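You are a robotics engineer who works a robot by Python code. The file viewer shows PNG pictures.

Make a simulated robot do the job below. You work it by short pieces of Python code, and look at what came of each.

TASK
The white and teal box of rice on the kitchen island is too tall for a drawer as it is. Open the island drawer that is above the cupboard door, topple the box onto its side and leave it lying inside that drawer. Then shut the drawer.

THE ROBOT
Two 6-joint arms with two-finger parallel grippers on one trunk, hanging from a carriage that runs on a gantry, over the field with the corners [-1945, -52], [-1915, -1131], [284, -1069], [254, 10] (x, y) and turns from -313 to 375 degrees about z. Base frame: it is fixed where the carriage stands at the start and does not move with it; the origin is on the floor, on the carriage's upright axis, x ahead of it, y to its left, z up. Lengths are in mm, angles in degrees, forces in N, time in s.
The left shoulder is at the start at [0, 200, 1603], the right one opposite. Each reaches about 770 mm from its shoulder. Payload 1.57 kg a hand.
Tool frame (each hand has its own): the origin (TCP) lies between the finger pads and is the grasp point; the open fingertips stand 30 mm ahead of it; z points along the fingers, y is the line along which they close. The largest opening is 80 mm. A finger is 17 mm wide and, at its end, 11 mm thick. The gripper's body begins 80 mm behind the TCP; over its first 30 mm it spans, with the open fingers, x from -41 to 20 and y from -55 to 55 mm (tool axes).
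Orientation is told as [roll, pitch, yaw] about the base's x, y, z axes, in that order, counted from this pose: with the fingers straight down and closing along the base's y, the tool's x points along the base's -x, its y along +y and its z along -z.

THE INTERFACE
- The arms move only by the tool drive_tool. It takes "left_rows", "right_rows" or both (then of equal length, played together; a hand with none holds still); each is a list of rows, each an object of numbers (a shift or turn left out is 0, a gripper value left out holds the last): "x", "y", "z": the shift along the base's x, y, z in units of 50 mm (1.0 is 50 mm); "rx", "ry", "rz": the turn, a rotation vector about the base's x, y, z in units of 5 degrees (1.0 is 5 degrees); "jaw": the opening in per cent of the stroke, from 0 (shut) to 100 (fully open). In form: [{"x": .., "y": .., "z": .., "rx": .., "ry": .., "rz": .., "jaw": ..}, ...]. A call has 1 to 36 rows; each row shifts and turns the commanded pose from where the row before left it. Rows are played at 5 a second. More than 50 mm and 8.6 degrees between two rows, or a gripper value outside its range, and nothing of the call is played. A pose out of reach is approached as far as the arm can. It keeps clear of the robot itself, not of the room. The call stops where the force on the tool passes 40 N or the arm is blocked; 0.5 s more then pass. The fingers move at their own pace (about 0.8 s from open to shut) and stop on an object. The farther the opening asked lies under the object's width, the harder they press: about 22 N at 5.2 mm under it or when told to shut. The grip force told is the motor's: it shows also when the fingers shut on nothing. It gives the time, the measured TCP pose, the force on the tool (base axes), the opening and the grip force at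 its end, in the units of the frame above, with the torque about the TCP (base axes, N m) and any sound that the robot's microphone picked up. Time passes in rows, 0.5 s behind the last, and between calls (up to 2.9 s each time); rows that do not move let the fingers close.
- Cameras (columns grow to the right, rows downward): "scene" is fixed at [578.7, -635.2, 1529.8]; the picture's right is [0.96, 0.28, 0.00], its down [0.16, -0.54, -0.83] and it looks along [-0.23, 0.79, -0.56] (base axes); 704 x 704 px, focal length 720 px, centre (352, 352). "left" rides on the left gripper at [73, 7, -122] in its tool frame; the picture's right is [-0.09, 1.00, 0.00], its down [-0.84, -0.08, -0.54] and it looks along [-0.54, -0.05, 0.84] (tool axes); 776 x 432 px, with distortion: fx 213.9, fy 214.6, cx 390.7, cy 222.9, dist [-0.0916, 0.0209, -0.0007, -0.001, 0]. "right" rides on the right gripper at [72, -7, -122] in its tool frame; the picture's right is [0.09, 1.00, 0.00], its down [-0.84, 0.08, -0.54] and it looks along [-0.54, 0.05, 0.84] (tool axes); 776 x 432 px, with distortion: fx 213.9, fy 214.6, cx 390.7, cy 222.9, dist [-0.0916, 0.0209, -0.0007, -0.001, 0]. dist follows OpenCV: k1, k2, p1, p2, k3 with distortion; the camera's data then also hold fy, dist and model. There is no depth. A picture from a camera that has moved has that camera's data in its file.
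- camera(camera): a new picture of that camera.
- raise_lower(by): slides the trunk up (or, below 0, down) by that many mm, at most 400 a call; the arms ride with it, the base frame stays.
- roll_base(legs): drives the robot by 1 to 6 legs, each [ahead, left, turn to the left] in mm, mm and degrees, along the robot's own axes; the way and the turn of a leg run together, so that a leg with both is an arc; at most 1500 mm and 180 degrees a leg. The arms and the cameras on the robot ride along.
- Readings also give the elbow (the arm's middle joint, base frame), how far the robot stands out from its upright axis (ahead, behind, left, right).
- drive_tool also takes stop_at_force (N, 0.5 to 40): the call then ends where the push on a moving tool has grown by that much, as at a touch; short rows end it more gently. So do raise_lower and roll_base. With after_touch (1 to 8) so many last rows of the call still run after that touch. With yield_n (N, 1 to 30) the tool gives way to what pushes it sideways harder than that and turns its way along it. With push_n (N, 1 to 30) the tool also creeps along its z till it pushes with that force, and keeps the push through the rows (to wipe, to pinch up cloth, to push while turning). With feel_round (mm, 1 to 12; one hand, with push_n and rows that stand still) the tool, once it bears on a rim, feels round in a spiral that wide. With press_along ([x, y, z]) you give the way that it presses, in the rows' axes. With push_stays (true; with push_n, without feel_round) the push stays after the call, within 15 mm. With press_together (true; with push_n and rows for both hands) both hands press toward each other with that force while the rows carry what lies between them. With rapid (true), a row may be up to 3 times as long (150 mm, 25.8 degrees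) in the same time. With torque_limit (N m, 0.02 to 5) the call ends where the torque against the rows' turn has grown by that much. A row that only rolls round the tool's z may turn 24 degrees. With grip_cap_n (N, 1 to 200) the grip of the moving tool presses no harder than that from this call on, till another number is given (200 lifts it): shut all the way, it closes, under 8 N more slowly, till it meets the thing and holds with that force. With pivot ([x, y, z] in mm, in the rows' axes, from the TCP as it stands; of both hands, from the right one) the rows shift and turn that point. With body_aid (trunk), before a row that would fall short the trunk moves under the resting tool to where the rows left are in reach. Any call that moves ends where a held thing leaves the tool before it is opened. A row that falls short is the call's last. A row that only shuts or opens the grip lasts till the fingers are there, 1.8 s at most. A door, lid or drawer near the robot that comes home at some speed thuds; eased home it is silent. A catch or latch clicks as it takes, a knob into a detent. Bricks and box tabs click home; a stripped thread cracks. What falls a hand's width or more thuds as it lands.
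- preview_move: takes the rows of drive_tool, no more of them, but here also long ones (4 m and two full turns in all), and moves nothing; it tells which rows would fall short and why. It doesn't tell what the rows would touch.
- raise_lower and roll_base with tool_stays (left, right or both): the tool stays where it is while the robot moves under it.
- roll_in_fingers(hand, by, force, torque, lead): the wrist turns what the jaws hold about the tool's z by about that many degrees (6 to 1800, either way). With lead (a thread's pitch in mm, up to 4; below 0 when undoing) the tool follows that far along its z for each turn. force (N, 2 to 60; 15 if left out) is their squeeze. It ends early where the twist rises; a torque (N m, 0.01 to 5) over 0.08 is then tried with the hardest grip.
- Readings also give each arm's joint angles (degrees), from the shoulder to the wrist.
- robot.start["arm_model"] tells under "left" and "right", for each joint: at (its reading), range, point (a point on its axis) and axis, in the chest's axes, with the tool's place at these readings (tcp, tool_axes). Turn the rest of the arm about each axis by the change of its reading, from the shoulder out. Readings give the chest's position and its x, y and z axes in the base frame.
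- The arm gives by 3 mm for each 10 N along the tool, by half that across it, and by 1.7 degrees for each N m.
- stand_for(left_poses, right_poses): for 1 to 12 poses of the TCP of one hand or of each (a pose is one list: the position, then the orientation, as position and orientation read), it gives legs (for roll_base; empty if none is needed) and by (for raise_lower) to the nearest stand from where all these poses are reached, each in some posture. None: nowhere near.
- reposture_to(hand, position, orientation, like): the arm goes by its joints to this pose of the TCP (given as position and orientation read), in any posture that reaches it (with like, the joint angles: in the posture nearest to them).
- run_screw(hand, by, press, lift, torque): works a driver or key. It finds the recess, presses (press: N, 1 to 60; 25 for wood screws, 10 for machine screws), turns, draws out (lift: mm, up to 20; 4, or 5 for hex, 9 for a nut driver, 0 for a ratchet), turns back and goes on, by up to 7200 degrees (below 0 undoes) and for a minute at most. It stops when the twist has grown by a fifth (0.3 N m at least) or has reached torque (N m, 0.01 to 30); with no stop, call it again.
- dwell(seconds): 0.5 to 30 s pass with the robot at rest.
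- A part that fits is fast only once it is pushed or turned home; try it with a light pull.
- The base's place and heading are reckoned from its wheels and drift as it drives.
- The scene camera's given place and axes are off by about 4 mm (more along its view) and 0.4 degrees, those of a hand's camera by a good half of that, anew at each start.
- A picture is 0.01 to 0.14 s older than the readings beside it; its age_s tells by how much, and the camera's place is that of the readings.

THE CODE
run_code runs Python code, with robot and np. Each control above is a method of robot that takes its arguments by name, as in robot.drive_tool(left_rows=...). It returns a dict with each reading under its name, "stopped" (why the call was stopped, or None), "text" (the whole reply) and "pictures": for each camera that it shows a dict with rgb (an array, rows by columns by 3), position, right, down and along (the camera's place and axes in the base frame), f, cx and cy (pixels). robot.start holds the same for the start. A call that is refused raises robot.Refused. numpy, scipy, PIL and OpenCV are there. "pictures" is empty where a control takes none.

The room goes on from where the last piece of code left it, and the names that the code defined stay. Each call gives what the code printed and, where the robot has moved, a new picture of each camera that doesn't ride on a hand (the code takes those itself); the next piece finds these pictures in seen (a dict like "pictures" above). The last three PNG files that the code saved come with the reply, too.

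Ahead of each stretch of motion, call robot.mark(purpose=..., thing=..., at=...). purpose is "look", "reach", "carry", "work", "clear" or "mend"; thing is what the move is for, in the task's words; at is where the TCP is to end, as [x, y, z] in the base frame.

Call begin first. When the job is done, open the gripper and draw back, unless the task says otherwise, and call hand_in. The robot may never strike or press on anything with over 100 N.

Request:
begin()

```text
The code runs in /workdir/runs/start0.
clock: 0.0
left_position: [319.6, 200.4, 999.0]
left_orientation: [0.0, -28.7, 0.1]
left_contact_force: [0.1, 0.4, -0.1]
left_wrist_torque: [0.02, -0.02, 0.0]
left_width: 80.0
left_grasp_force: 0.2
left_joint angles: [0.0, -6.7, 0.0, 79.7, 0.0, -44.3, 0.1]
left_elbow: [-2.8, 202.3, 1298.3]
right_position: [336.3, -3.1, 999.8]
right_orientation: [0.1, 0.0, 0.0]
right_contact_force: [0.5, 0.5, 0.3]
right_wrist_torque: [-0.02, -0.01, 0.01]
right_width: 80.1
right_grasp_force: 0.0
right_joint angles: [-30.1, 38.6, 0.0, 16.4, 0.0, -55.0, 30.1]
right_elbow: [183.8, -89.7, 1387.4]
trunk travel left (down, up): [-603.0, 33.0]
robot x, y, heading: [0.6, 1.1, -0.1]
stands out: [386.0, 94.0, 263.0, 286.0]
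chest position: [0.7, 0.8, 1603.6]
chest axes: [[1.0, 0.0, 0.0], [0.0, 1.0, 0.0], [0.0, 0.0, 1.0]]
at 0 s; pictures: scene
```

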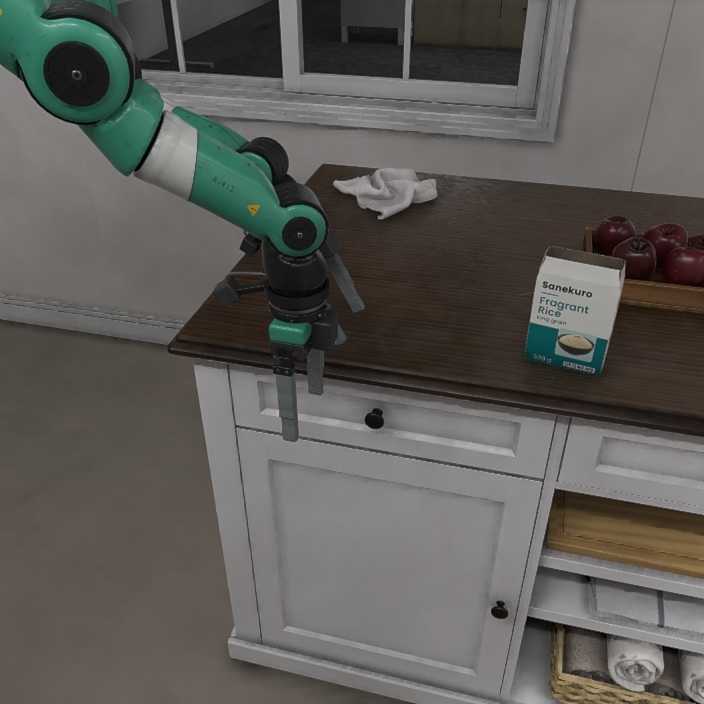

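```python
import numpy as np
from PIL import Image
print(robot.start.keys())
print(robot.start['arm_model'])
P={}
for c in ['scene','left','right']:
    r=robot.camera(camera=c)
    p=r['pictures'][c]; P[c]=p
    print(c,{k:v for k,v in p.items() if k!='rgb'})
    im=Image.fromarray(p['rgb'])
    im.resize((im.width*2,im.height*2),Image.LANCZOS).save(c+'.png')
print(r['text'])
```

```text
dict_keys(['stopped', 'text', 'clock', 'left_position', 'left_orientation', 'left_contact_force', 'left_wrist_torque', 'left_width', 'left_grasp_force', 'left_joint angles', 'left_elbow', 'right_position', 'right_orientation', 'right_contact_force', 'right_wrist_torque', 'right_width', 'right_grasp_force', 'right_joint angles', 'right_elbow', 'trunk travel left (down, up)', 'robot x, y, heading', 'stands out', 'chest position', 'chest axes', 'pictures', 'arm_model'])
{'left': {'at': [0.0, -6.72, 0.0, 79.66, -0.04, -44.28, 0.05], 'range': [[-107.0, 107.0], [-66.0, 124.0], [0.0, 0.0], [2.0, 147.0], [-164.0, 164.0], [-55.0, 115.0], [-172.0, 172.0]], 'point': [[0.0, 199.6, 95.2], [0.0, 199.6, 0.0], [-10.6, 199.6, -90.2], [-2.2, 199.6, -304.7], [59.9, 199.6, -358.7], [212.7, 199.6, -405.6], [246.3, 199.6, -467.1]], 'axis': [[0.0, 0.0, 1.0], [0.0, -1.0, 0.0], [0.0, 0.0, 0.0], [0.0, -1.0, 0.0], [-0.956, 0.0, 0.2934], [-0.0002, -1.0, -0.0006], [-0.4795, -0.0005, 0.8775]], 'slides': [False, False, False, False, False, False, False], 'tcp': [320.6, 199.7, -603.1], 'tool_axes': [[-0.8775, -0.0004, -0.4795], [-0.0006, 1.0, 0.0002], [0.4795, 0.0005, -0.8775]]}, 'right': {'at': [-30.15, 38.61, 0.0, 16.4, 0.0, -55.0, 30.14], 'range': [[-107.0, 107.0], [-66.0, 124.0], [0.0, 0.0], [2.0, 147.0], [-164.0, 164.0], [-55.0, 115.0], [-172.0, 172.0]], 'point': [[0.0, -199.6, 95.2], [0.0, -199.6, 0.0], [49.0,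 -171.1, -71.0], [186.0, -91.5, -215.8], [222.7, -70.2, -286.4], [336.0, -4.4, -378.0], [336.0, -4.4, -448.0]], 'axis': [[0.0, 0.0, -1.0], [0.5022, -0.8647, 0.0], [0.0, 0.0, 0.0], [0.5022, -0.8647, 0.0], [0.7084, 0.4114, -0.5734], [0.5022, -0.8648, 0.0], [0.0001, 0.0001, -1.0]], 'slides': [False, False, False, False, False, False, False], 'tcp': [336.0, -4.4, -603.0], 'tool_axes': [[-1.0, -0.0001, -0.0001], [-0.0001, 1.0, 0.0001], [0.0001, 0.0001, -1.0]]}}
scene {'position': array([ 578.7, -635.2, 1529.8]), 'right': array([0.9599, 0.2805, 0.    ]), 'down': array([ 0.1577, -0.5398, -0.8269]), 'along': array([-0.2319,  0.7937, -0.5624]), 'f': 719.6, 'cx': 352.0, 'cy': 352.0, 'age_s': 0.068}
left {'position': array([ 199.2,  207. , 1071.2]), 'right': array([0.0796, 0.9959, 0.044 ]), 'down': array([ 0.475 , -0.0767,  0.8767]), 'along': array([ 0.8764, -0.0489, -0.4791]), 'f': 213.9, 'cx': 390.7, 'cy': 222.9, 'fy': 214.6, 'dist': array([-0.0916,  0.0209, -0.0007, -0.001 ,  0.    ]), 'model': 'radial', 'age_s': 0.035}
right {'position': array([ 264.8,  -10.7, 1121.5]), 'right': array([-9.290e-02,  9.956e-01,  4.000e-04]), 'down': array([0.837 , 0.0778, 0.5416]), 'along': array([ 0.5392,  0.0505, -0.8406]), 'f': 213.9, 'cx': 390.7, 'cy': 222.9, 'fy': 214.6, 'dist': array([-0.0916,  0.0209, -0.0007, -0.001 ,  0.    ]), 'model': 'radial', 'age_s': 0.048}
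taken
at 0 s; pictures: scene.png, left.png, right.png
```

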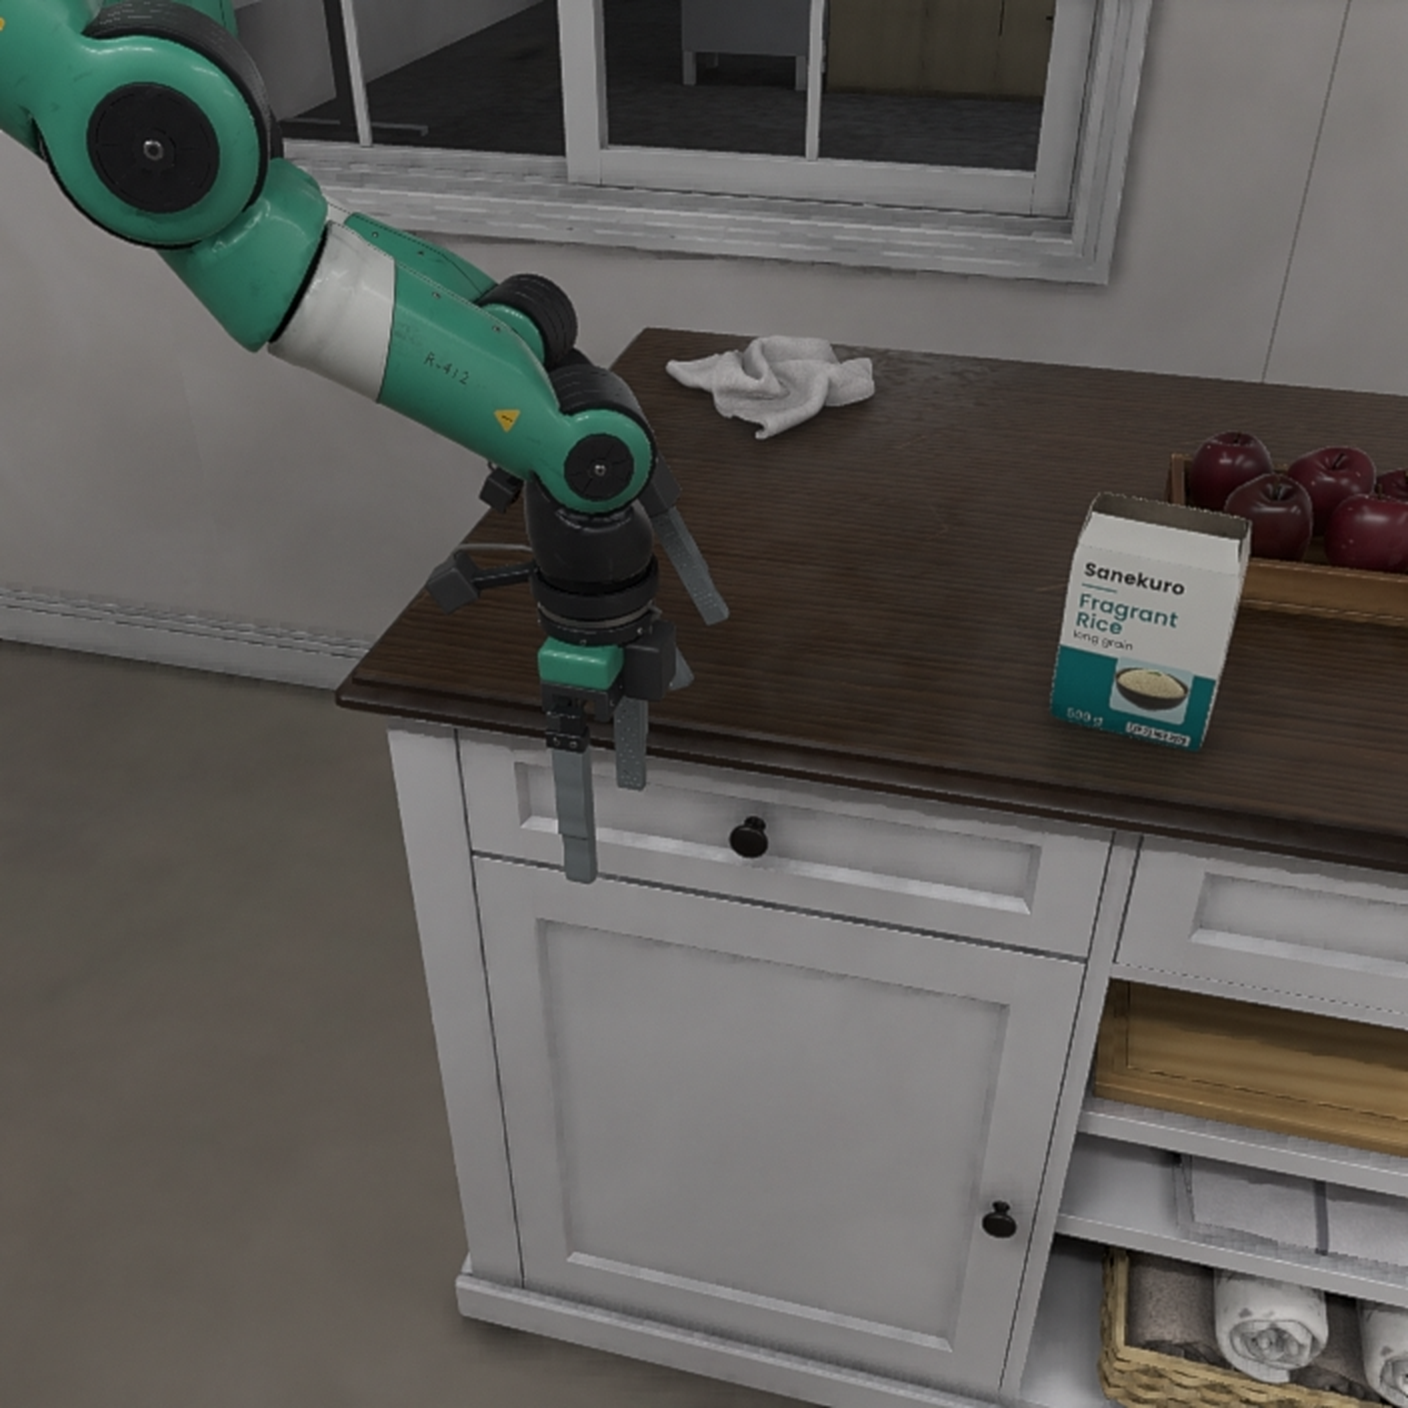

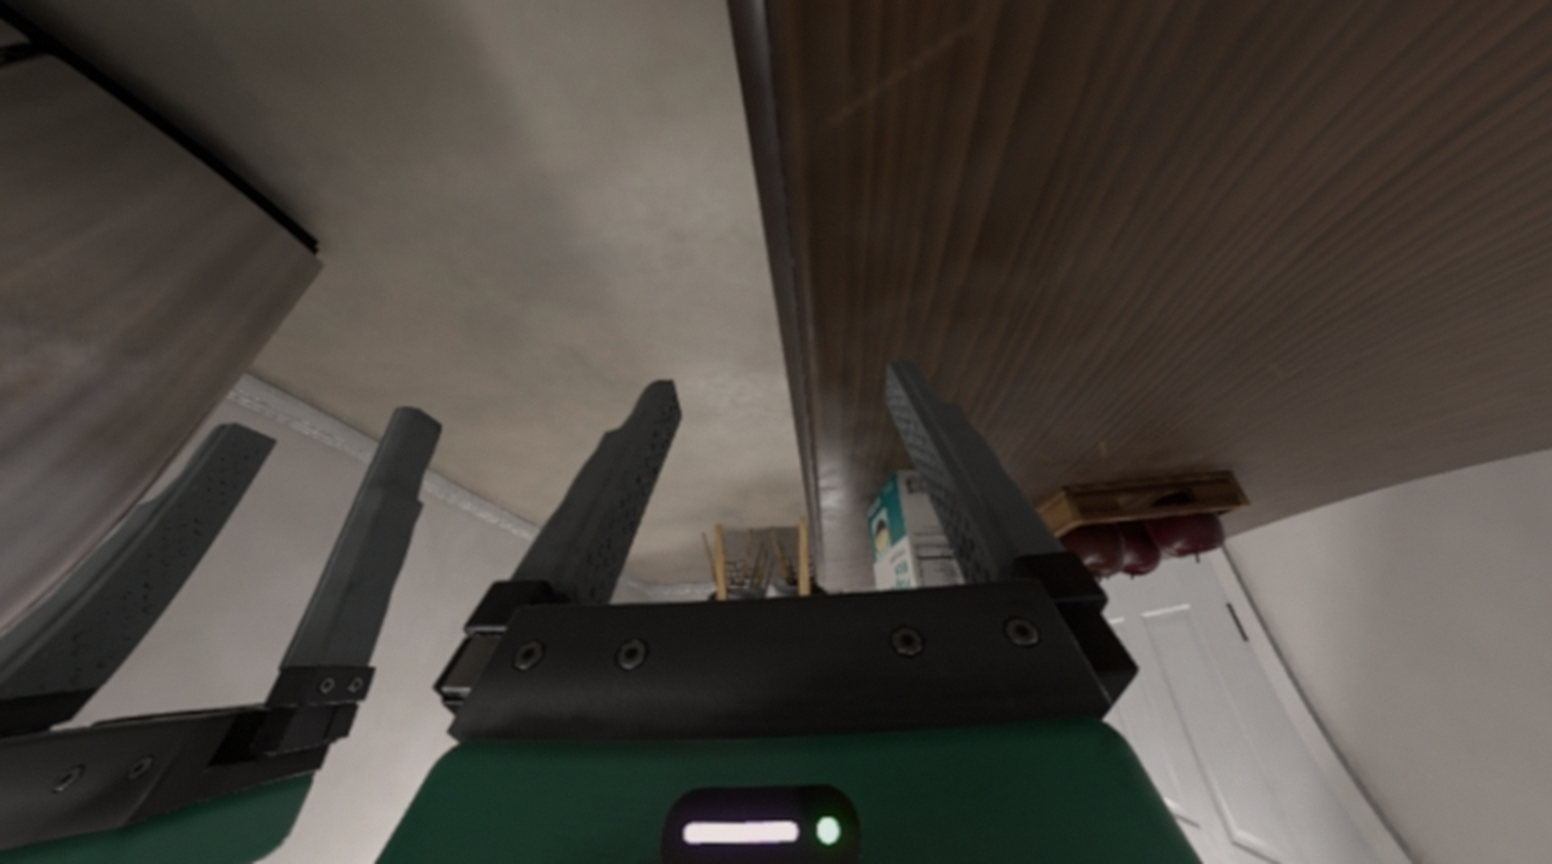

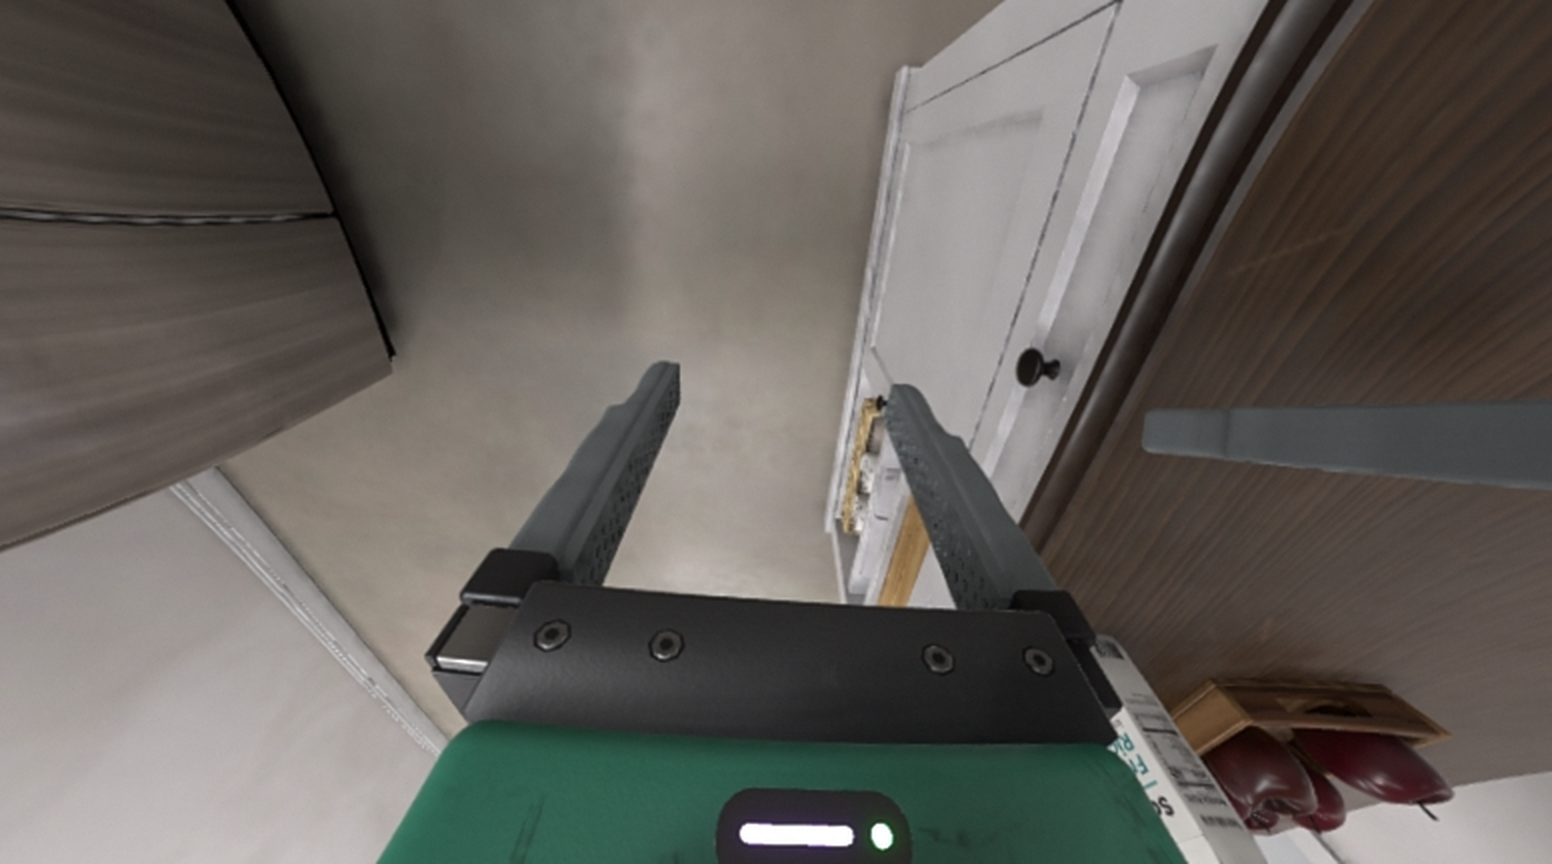

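```python
import cv2
from PIL import ImageDraw
def ray(p,u,v):
    if 'dist' in p:
        K=np.array([[p['f'],0,p['cx']],[0,p['fy'],p['cy']],[0,0,1]])
        q=cv2.undistortPointsIter(np.array([[[u,v]]],float),K,np.array(p['dist'],float),None,None,(cv2.TERM_CRITERIA_COUNT|cv2.TERM_CRITERIA_EPS,100,1e-9))[0,0]
    else: q=[(u-p['cx'])/p['f'],(v-p['cy'])/p['f']]
    d=q[0]*np.array(p['right'])+q[1]*np.array(p['down'])+np.array(p['along'])
    return np.array(p['position'],float),d/np.linalg.norm(d)
def proj(p,X):
    X=np.atleast_2d(np.array(X,float))-p['position']
    c=np.stack([X@p['right'],X@p['down'],X@p['along']],1)
    if 'dist' in p:
        K=np.array([[p['f'],0,p['cx']],[0,p['fy'],p['cy']],[0,0,1]])
        return cv2.projectPoints(c,np.zeros(3),np.zeros(3),K,np.array(p['dist'],float))[0][:,0]
    return np.stack([c[:,0]/c[:,2]*p['f']+p['cx'],c[:,1]/c[:,2]*p['f']+p['cy']],1)
def tri(*obs):
    A=np.zeros((3,3));b=np.zeros(3);R=[]
    for p,u,v in obs:
        o,d=ray(p,u,v);M=np.eye(3)-np.outer(d,d);A+=M;b+=M@o;R.append((M,o))
    X=np.linalg.solve(A,b)
    return X.round(1),[round(float(np.linalg.norm(M@(X-o))),1) for M,o in R]
def onplane(p,u,v,val,ax=2):
    o,d=ray(p,u,v);return (o+d*(val-o[ax])/d[ax]).round(1)
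def crop(p,x0,y0,x1,y1,s,name,gain=1.0,step=10,pts=None):
    a=np.clip(p['rgb'].astype(float)*gain,0,255).astype(np.uint8)
    im=Image.fromarray(a).crop((x0,y0,x1,y1)).resize(((x1-x0)*s,(y1-y0)*s),Image.BICUBIC)
    d=ImageDraw.Draw(im)
    for x in range((x0//step+1)*step,x1,step):
        X=(x-x0+.5)*s; d.line([(X,0),(X,8)],fill=(255,255,0)); d.text((X+2,8),str(x),fill=(255,255,0))
        for y in range((y0//step+1)*step,y1,step):
            Y=(y-y0+.5)*s; d.point([(X,Y),(X+1,Y),(X,Y+1),(X-1,Y),(X,Y-1)],fill=(255,255,0))
    for y in range((y0//step+1)*step,y1,step):
        Y=(y-y0+.5)*s; d.line([(0,Y),(8,Y)],fill=(255,255,0)); d.text((10,Y-4),str(y),fill=(255,255,0))
    if pts is not None:
        for u,v in proj(p,pts):
            X=(u-x0+.5)*s;Y=(v-y0+.5)*s; d.ellipse([X-3,Y-3,X+3,Y+3],outline=(255,0,0))
    im.save(name)
crop(P['scene'],505,230,655,390,7,'a.png',1.4)
crop(P['right'],480,140,680,432,4,'b.png',1.2)
crop(P['left'],410,200,530,310,8,'c.png',1.4)
print(tri((P['scene'],374,418.5),(P['right'],514.5,183.5)))
print(tri((P['scene'],499.5,611),(P['right'],439,201)))
```

```text
(array([369.7, 192.7, 823.3]), [3.2, 3.2])
(array([603.2, 200.8, 428.8]), [5.0, 5.0])
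at 0 s; pictures: a.png, b.png, c.png
```

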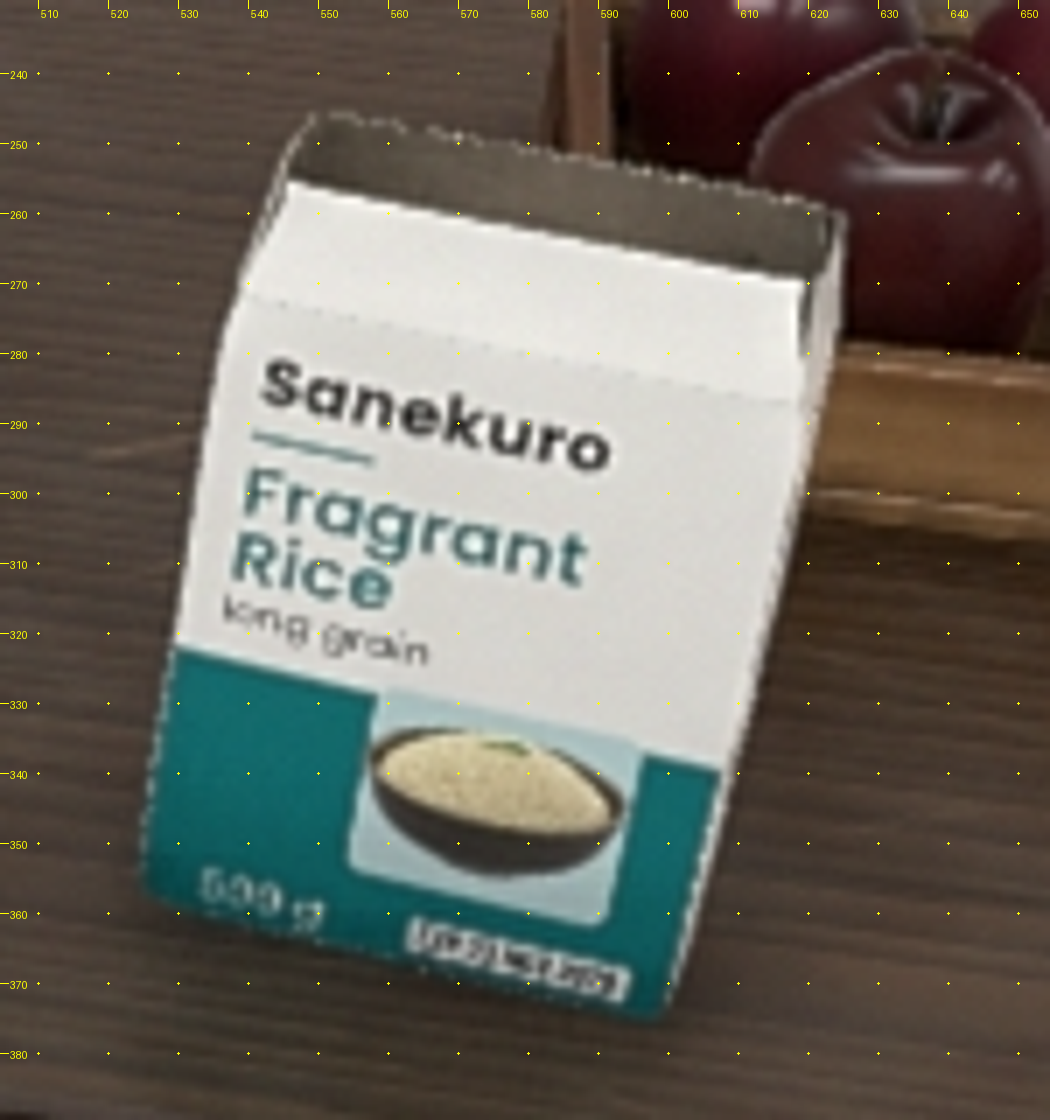

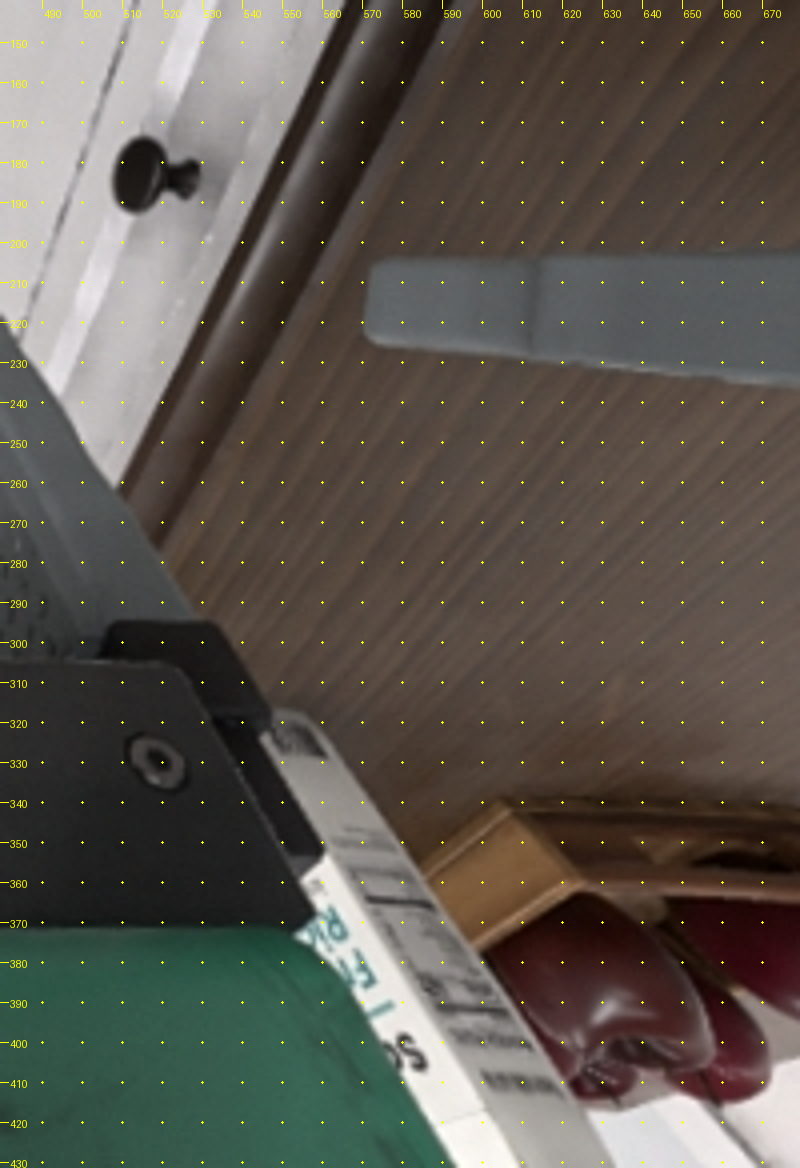

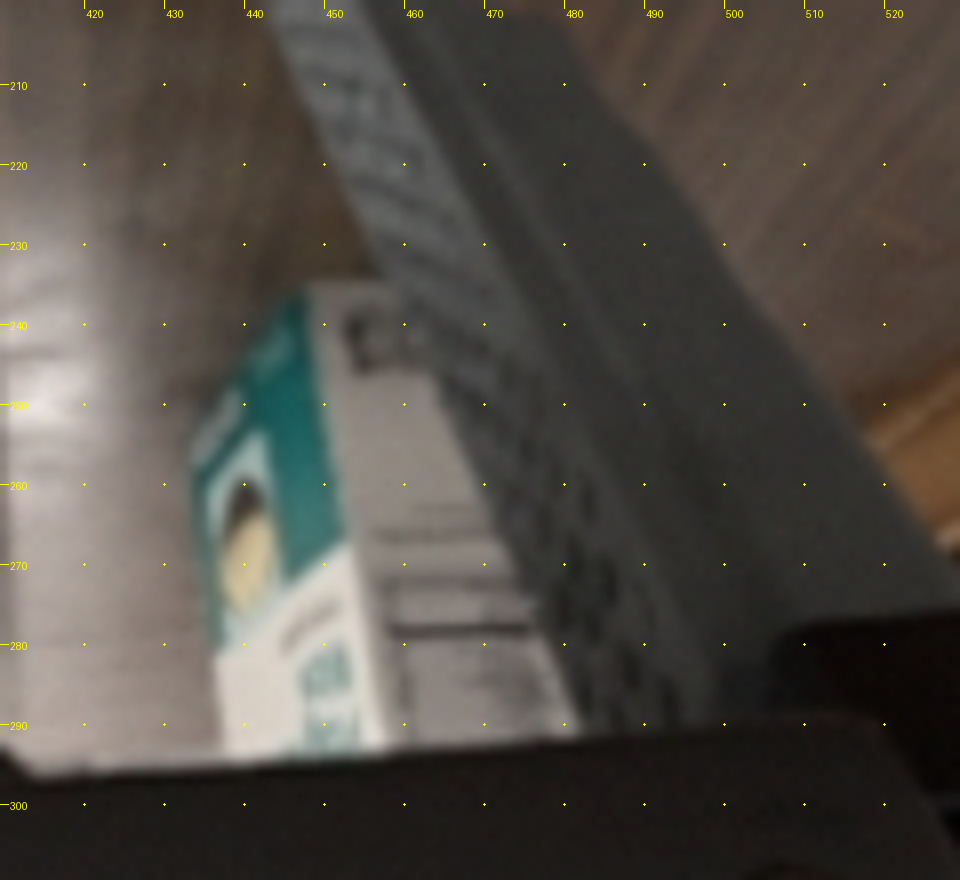

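```python
S,L,R=P['scene'],P['left'],P['right']
print('box front-left-bottom',tri((S,524,357.5),(L,447,235)))
print('box front-right-bottom',tri((S,599.5,376),(L,433,253)))
print('teal top left',tri((S,529.3,322),(L,453,267.5)))
print('teal top right',tri((S,607.5,340),(L,436.5,281)))
print('crease left',tri((S,538.5,271),(R,602,416.5)))
print('S',tri((S,545,284.5),(R,582,402.5)))
for z in (900,910,920):
    print(z)
    for n,(u,v) in dict(flb=(524,357.5),frb=(599.5,376),corner=(176,340),edge=(500,391),edge2=(700,419),far=(323,164)).items(): print(n,onplane(S,u,v,z))
crop(S,150,310,450,480,4,'a.png',1.5,20)
crop(S,420,360,704,530,4,'b.png',1.5,20)
crop(R,400,0,720,300,4,'c.png',1.2,20)
```

```text
box front-left-bottom (array([576.1, 295.5, 905.8]), [5.3, 5.3])
box front-right-bottom (array([686.3, 280.9, 901.7]), [7.2, 7.2])
teal top left (array([576. , 295.5, 969.3]), [4.7, 4.7])
teal top right (array([686.1, 279.2, 967.2]), [5.7, 5.7])
crease left (array([ 579. ,  294.2, 1053.7]), [5.2, 5.2])
S (array([ 590.5,  288.7, 1036.9]), [5.2, 5.2])
900
flb [577.3 313.4 900. ]
frb [689.2 295.8 900. ]
corner [ 39.9 207.5 900. ]
edge [551.8 217.5 900. ]
edge2 [822.  230.7 900. ]
far [  11.8 1043.9  900. ]
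910
flb [577.3 298.4 910. ]
frb [687.4 281.1 910. ]
corner [ 48.5 194.2 910. ]
edge [552.2 204.  910. ]
edge2 [818.1 217.  910. ]
far [  20.8 1017.2  910. ]
920
flb [577.4 283.3 920. ]
frb [685.7 266.3 920. ]
corner [ 57.1 180.8 920. ]
edge [552.7 190.4 920. ]
edge2 [814.3 203.2 920. ]
far [ 29.8 990.5 920. ]
at 0 s; pictures: a.png, b.png, c.png
```

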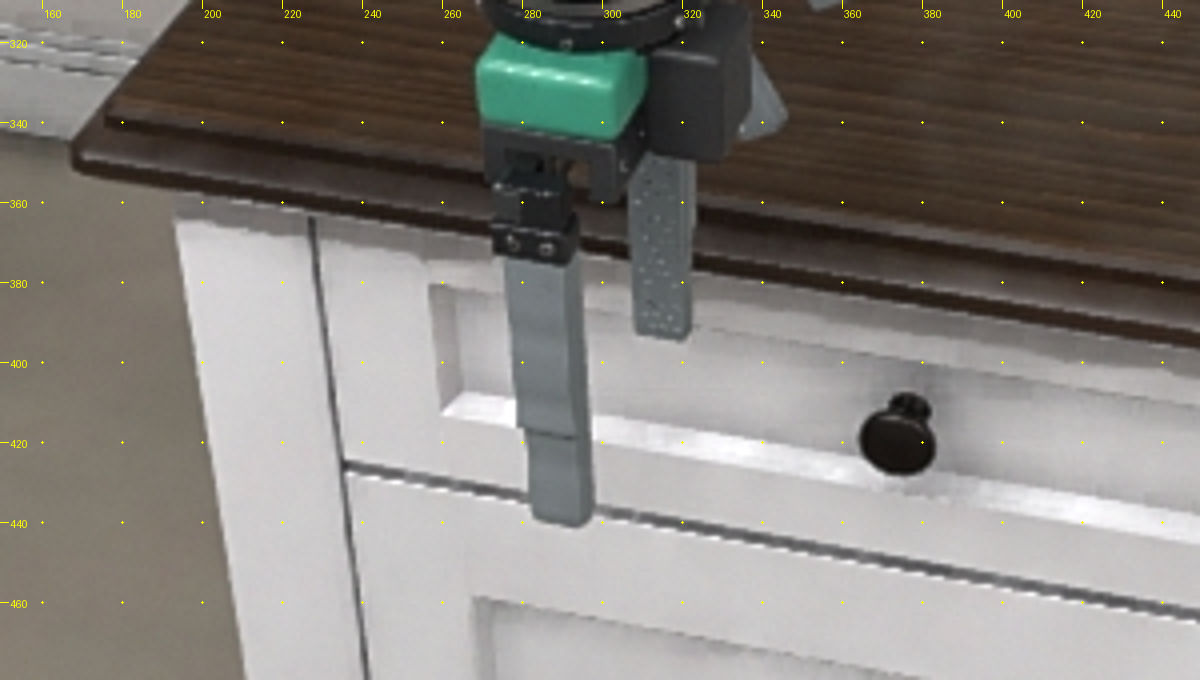

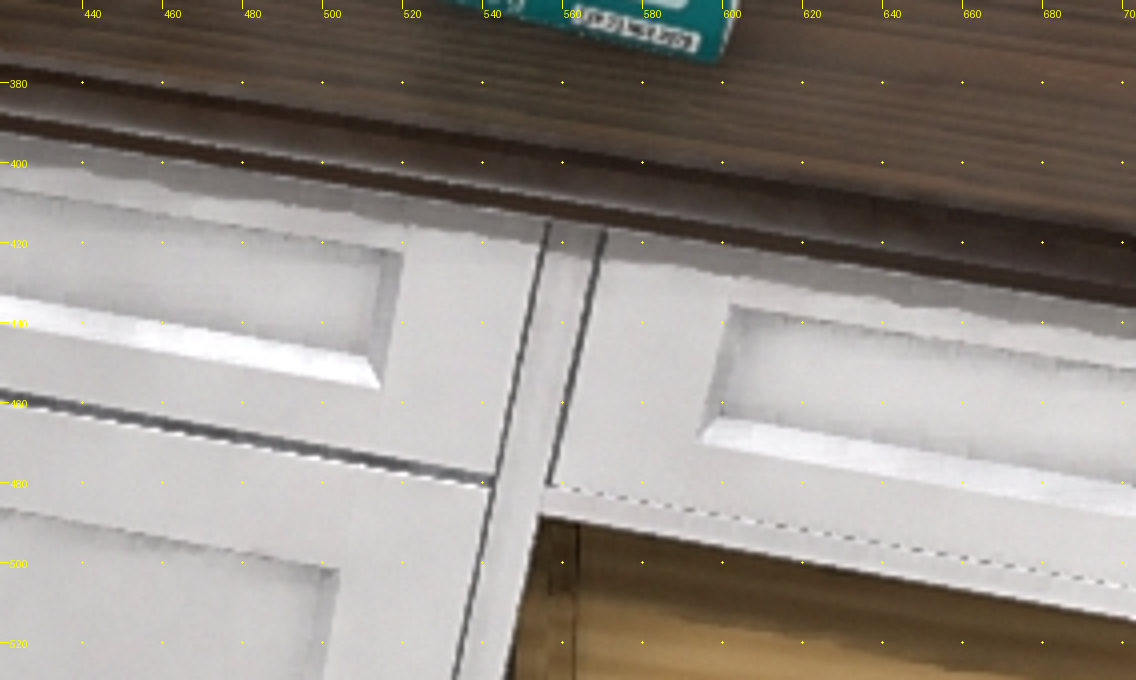

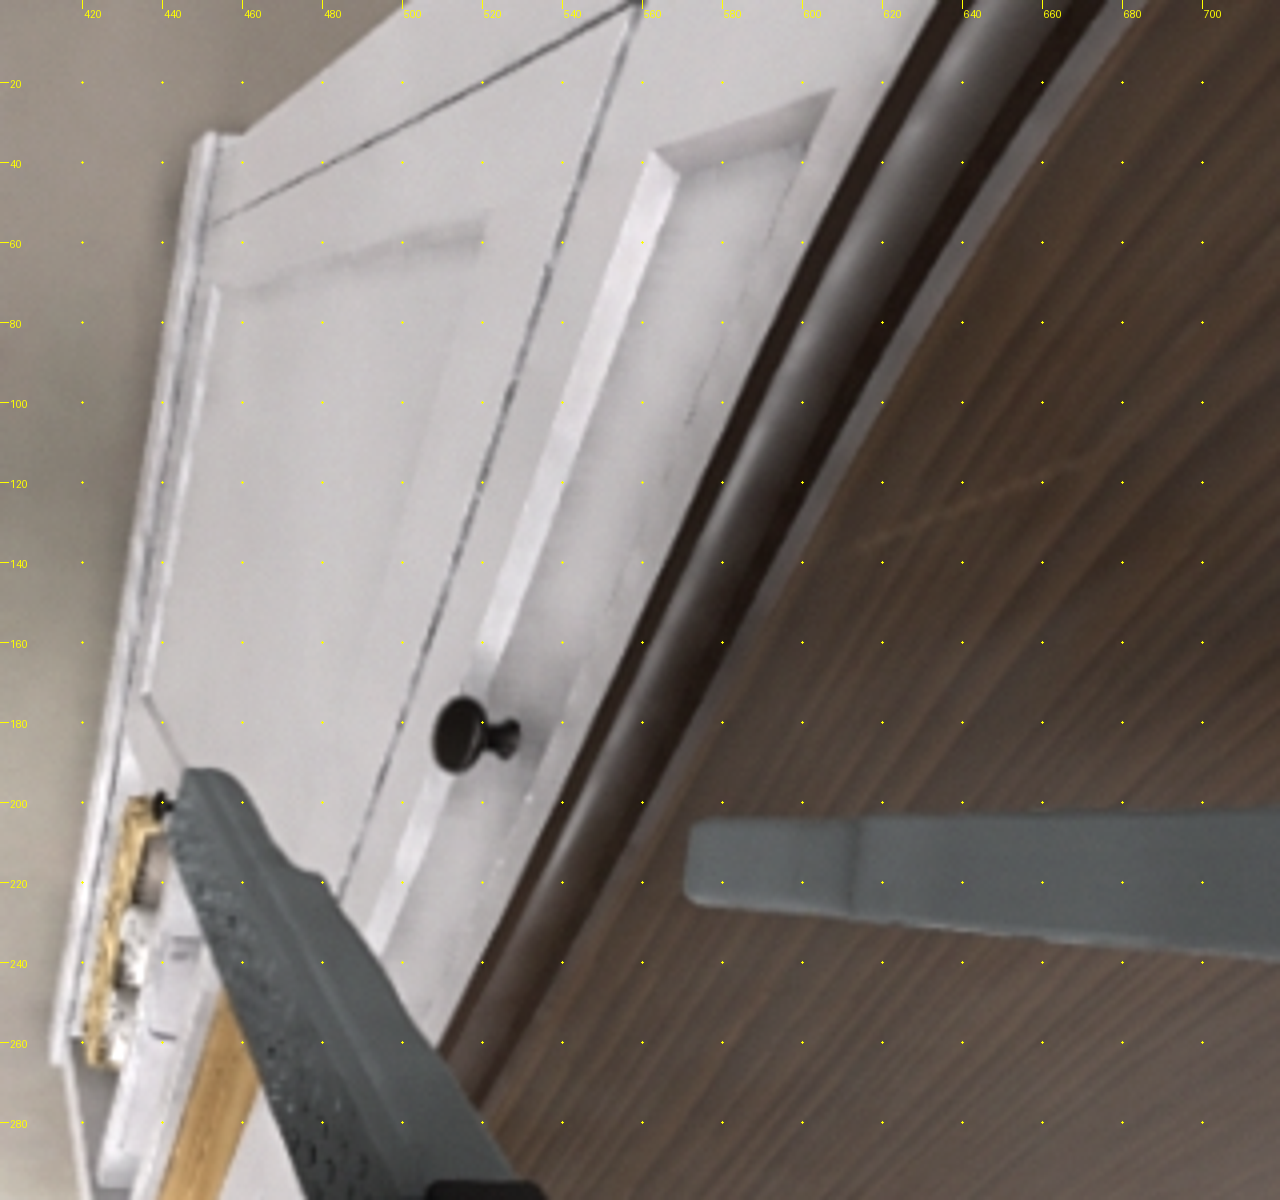

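```python
from scipy.spatial.transform import Rotation as Rot
from scipy.optimize import least_squares
R0=np.diag([-1.,1,-1])
def ori2R(o): return Rot.from_euler('xyz',o,degrees=True).as_matrix()@R0
def R2ori(M): return Rot.from_matrix(M@R0.T).as_euler('xyz',degrees=True)
st=robot.start
Rr=ori2R(st['right_orientation']);pr=np.array(st['right_position'])
Rl=ori2R(st['left_orientation']);pl=np.array(st['left_position'])
tipsR=[pr+Rr@np.array([sx*8.5,y,30]) for sx in(-1,1) for y in(-51,-40,40,51)]
tipsL=[pl+Rl@np.array([sx*8.5,y,30]) for sx in(-1,1) for y in(-51,-40,40,51)]
crop(S,260,280,400,460,7,'a.png',1.5,10,pts=tipsR+tipsL)
crop(R,300,150,620,260,4,'b.png',1.3,20,pts=tipsR+tipsL)
crop(L,80,150,500,260,3,'c.png',1.5,20,pts=tipsR+tipsL)
print('cabinet at right', onplane(R,196,178,0),onplane(R,116,2,0))
```

```text
cabinet at right [  780.5 -1104.9     0. ] [   60.6 -1111.6     0. ]
at 0 s; pictures: a.png, b.png, c.png
```

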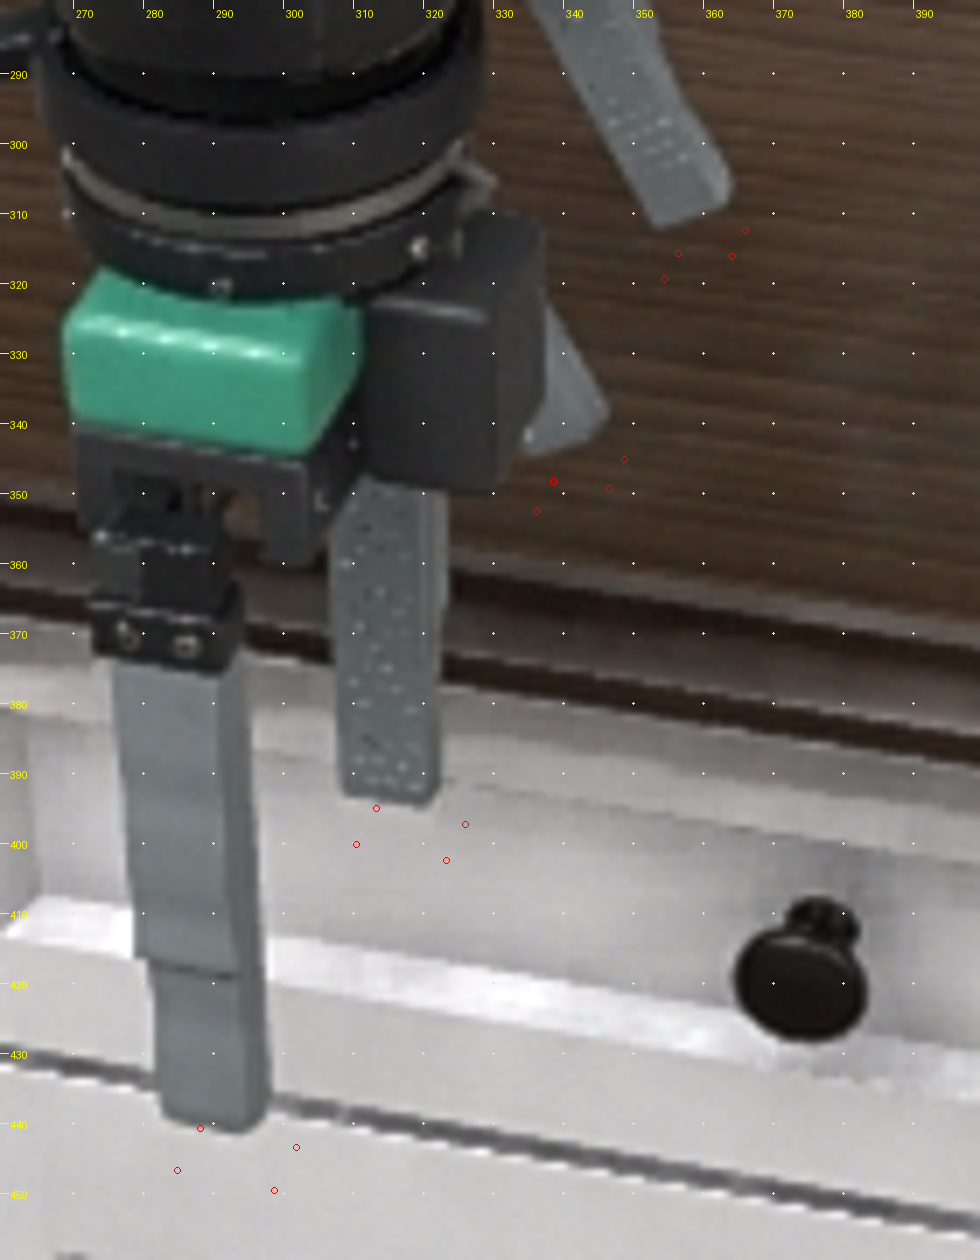

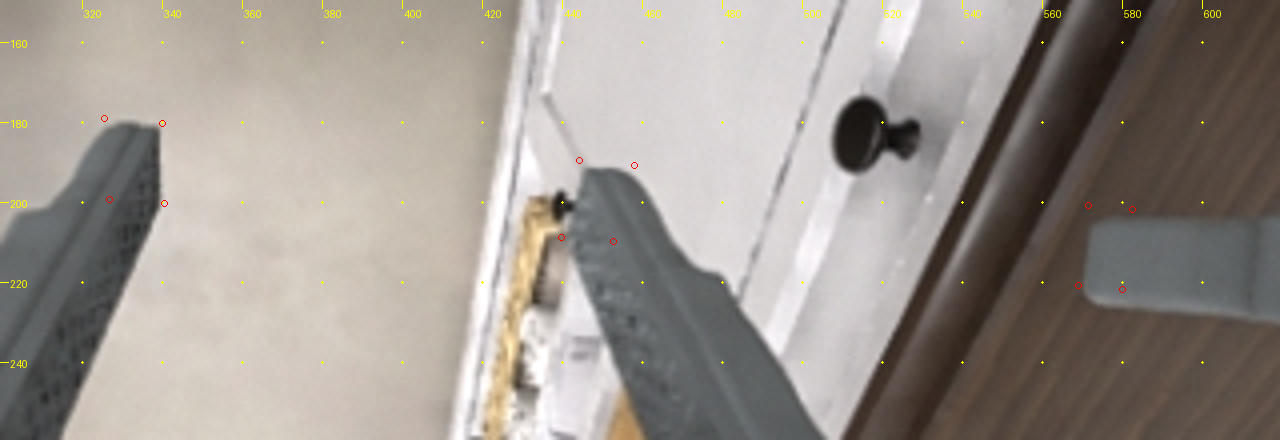

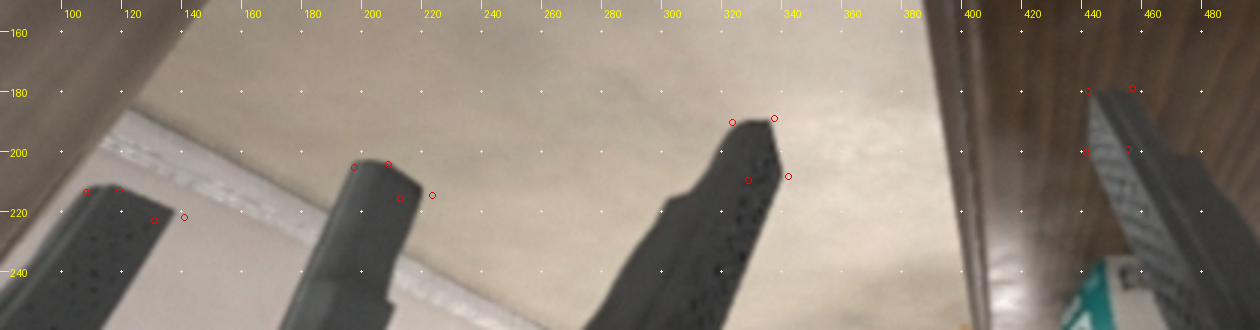

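```python
def adj(p,rv,t=(0,0,0)):
    q=dict(p);B=np.stack([p['right'],p['down'],p['along']],1)
    B2=B@Rot.from_rotvec(np.radians(rv)).as_matrix()
    q['right'],q['down'],q['along']=B2.T; q['position']=p['position']+B@np.array(t); return q
known=[(0,pr+Rr@[0,40,30],(314.7,394)),(0,pr+Rr@[0,-51,30],(289.3,440.8)),(0,pl+Rl@[0,40,30],(357.5,310.8)),(0,pl+Rl@[0,-51,30],(339,344)),
       (2,pl+Rl@[0,-51,30],(570.8,214.5)),(2,pr+Rr@[8.5,-40,30],(339.8,180)),(2,pr+Rr@[8.5,40,30],(445.5,191)),
       (1,pl+Rl@[8.5,-40,30],(337,189)),(1,pl+Rl@[8.5,40,30],(442.7,180)),(1,pr+Rr@[-8.5,-40,30],(138.5,219.5)),(1,pr+Rr@[-8.5,51,30],(221.5,212))]
shared={'knob':[(0,374,419.3),(2,514.3,183.3)],'knob2':[(0,499.5,611),(2,439,201)],
 'flb':[(0,524,357.5),(1,447,235)],'frb':[(0,599.5,376),(1,433,253)],'tl':[(0,529.3,322),(1,453,267.5)],'tr':[(0,607.5,340),(1,436.5,281)],
 'crease':[(0,538.5,271),(2,602,416.5)],'S':[(0,545,284.5),(2,582,402.5)],
 'dr_bl':[(0,235.5,426),(2,557.5,0.5)],'pan_bl':[(0,259.5,413),(2,562,37)],'pan_tl':[(0,256.3,380),(2,608.5,21.5)],'door_tl':[(0,267.5,458.3),(2,521,53)]}
names=list(shared);C0=[S,L,R]
X0=np.array([tri(*[(C0[c],u,v) for c,u,v in shared[n]])[0] for n in names])
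def res(x):
    C=[adj(C0[i],x[6*i:6*i+3],x[6*i+3:6*i+6]) for i in range(3)];X=x[18:].reshape(-1,3);r=[]
    for c,Xk,uv in known: r+=list((proj(C[c],Xk)[0]-uv)/(1.0 if c==0 else 1.5))
    for n,Xi in zip(names,X):
        for c,u,v in shared[n]: r+=list((proj(C[c],Xi)[0]-(u,v))/0.7)
    r+=list(x[:6]/[.4,.4,.4,4,4,7])+list(x[6:12]/[.25,.25,.25,2,2,3])+list(x[12:18]/[.25,.25,.25,2,2,3])
    return np.array(r)
sol=least_squares(res,np.r_[np.zeros(18),X0.ravel()]);print(sol.cost,sol.x[:18].round(2).reshape(3,6))
for n,X in zip(names,sol.x[18:].reshape(-1,3)):print(n,X.round(1))
CAL={c:sol.x[6*i:6*i+6] for i,c in enumerate(['scene','left','right'])}
def cal(p,c): return adj(p,CAL[c][:3],CAL[c][3:])
def cam(c): return cal(robot.camera(camera=c)['pictures'][c],c)
Sc,Lc,Rc=cal(S,'scene'),cal(L,'left'),cal(R,'right')
PT=dict(zip(names,sol.x[18:].reshape(-1,3)))
def onpl(p,u,v,X,n):
    o,d=ray(p,u,v);return (o+d*((np.array(X)-o)@n)/(d@n)).round(1)
a=np.radians(1.61);nin=np.array([-np.sin(a),np.cos(a),0]);ex=np.array([np.cos(a),np.sin(a),0])
for n,(u,v) in dict(dr_br=(543,480),dr_tr=(556.5,415),dr_tl=(227.5,363.5),pan_br=(514.5,456.5),pan_tr=(520,422.3)).items():print(n,onpl(Sc,u,v,PT['pan_bl'],nin))
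bx=PT['tr']-PT['tl'];bx[2]=0;print(np.linalg.norm(bx),np.degrees(np.arctan2(bx[1],bx[0])));bx/=np.linalg.norm(bx);by=np.array([-bx[1],bx[0],0])
for n,(p,u,v) in dict(backL=(Lc,481.5,290),backR=(Rc,598,377),backR2=(Rc,556,318),backR3=(Rc,632,428),flapS=(Sc,545.5,255),backS=(Sc,549,245.5)).items():
    X=onpl(p,u,v,PT['tl'],bx);print(n,X,(X-PT['tl'])@by)
zc=PT['flb'][2]
for u,v in [(176,338),(500,385),(700,413)]:print(onplane(Sc,u,v,zc))
for u,v in [(168,348),(500,397),(700,429)]:print(onplane(Sc,u,v,zc-12))
```

```text
7.824995046457099 [[-0.46  0.08  0.25  1.67  1.87  0.36]
 [-0.12  0.12 -0.21  0.09  0.2   1.04]
 [ 0.02  0.14 -0.21 -0.46 -1.04  1.02]]
knob [372.4 201.5 803.8]
knob2 [610.6 207.  404.5]
flb [582.2 295.  898.9]
frb [692.8 280.5 895.7]
tl [581.6 295.  963.2]
tr [691.8 278.5 961.5]
crease [ 582.7  296.8 1046.5]
S [ 594.4  291.5 1029.4]
dr_bl [127.3 211.  725.3]
pan_bl [172.2 216.  760.3]
pan_tl [172.8 215.3 829.9]
door_tl [178.5 215.7 659.4]
dr_br [640.8 229.2 719.7]
dr_tr [641.  229.2 851.7]
dr_tl [124.7 214.7 853.5]
pan_br [591.9 227.8 758.3]
pan_tr [591.5 227.8 827.4]
111.45403167077966 -8.497241688154979
backL [ 588.3  340.  1006.3] 45.54271202662466
backR [ 588.1  338.6 1000.5] 44.1285274977977
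backR2 [587.6 335.2 900.4] 40.691968473530245
backR3 [ 587.   331.7 1054.6] 37.14173097164984
flapS [ 589.   345.  1048.3] 50.591260175319256
backS [ 591.9  364.1 1054.9] 69.91010826970975
[ 48.1 199.1 898.9]
[555.1 215.7 898.9]
[824.8 226.8 898.9]
[ 39.3 185.7 886.9]
[557.8 203.3 886.9]
[825.9 207.  886.9]
at 0 s; pictures: none, as the robot has not moved
```

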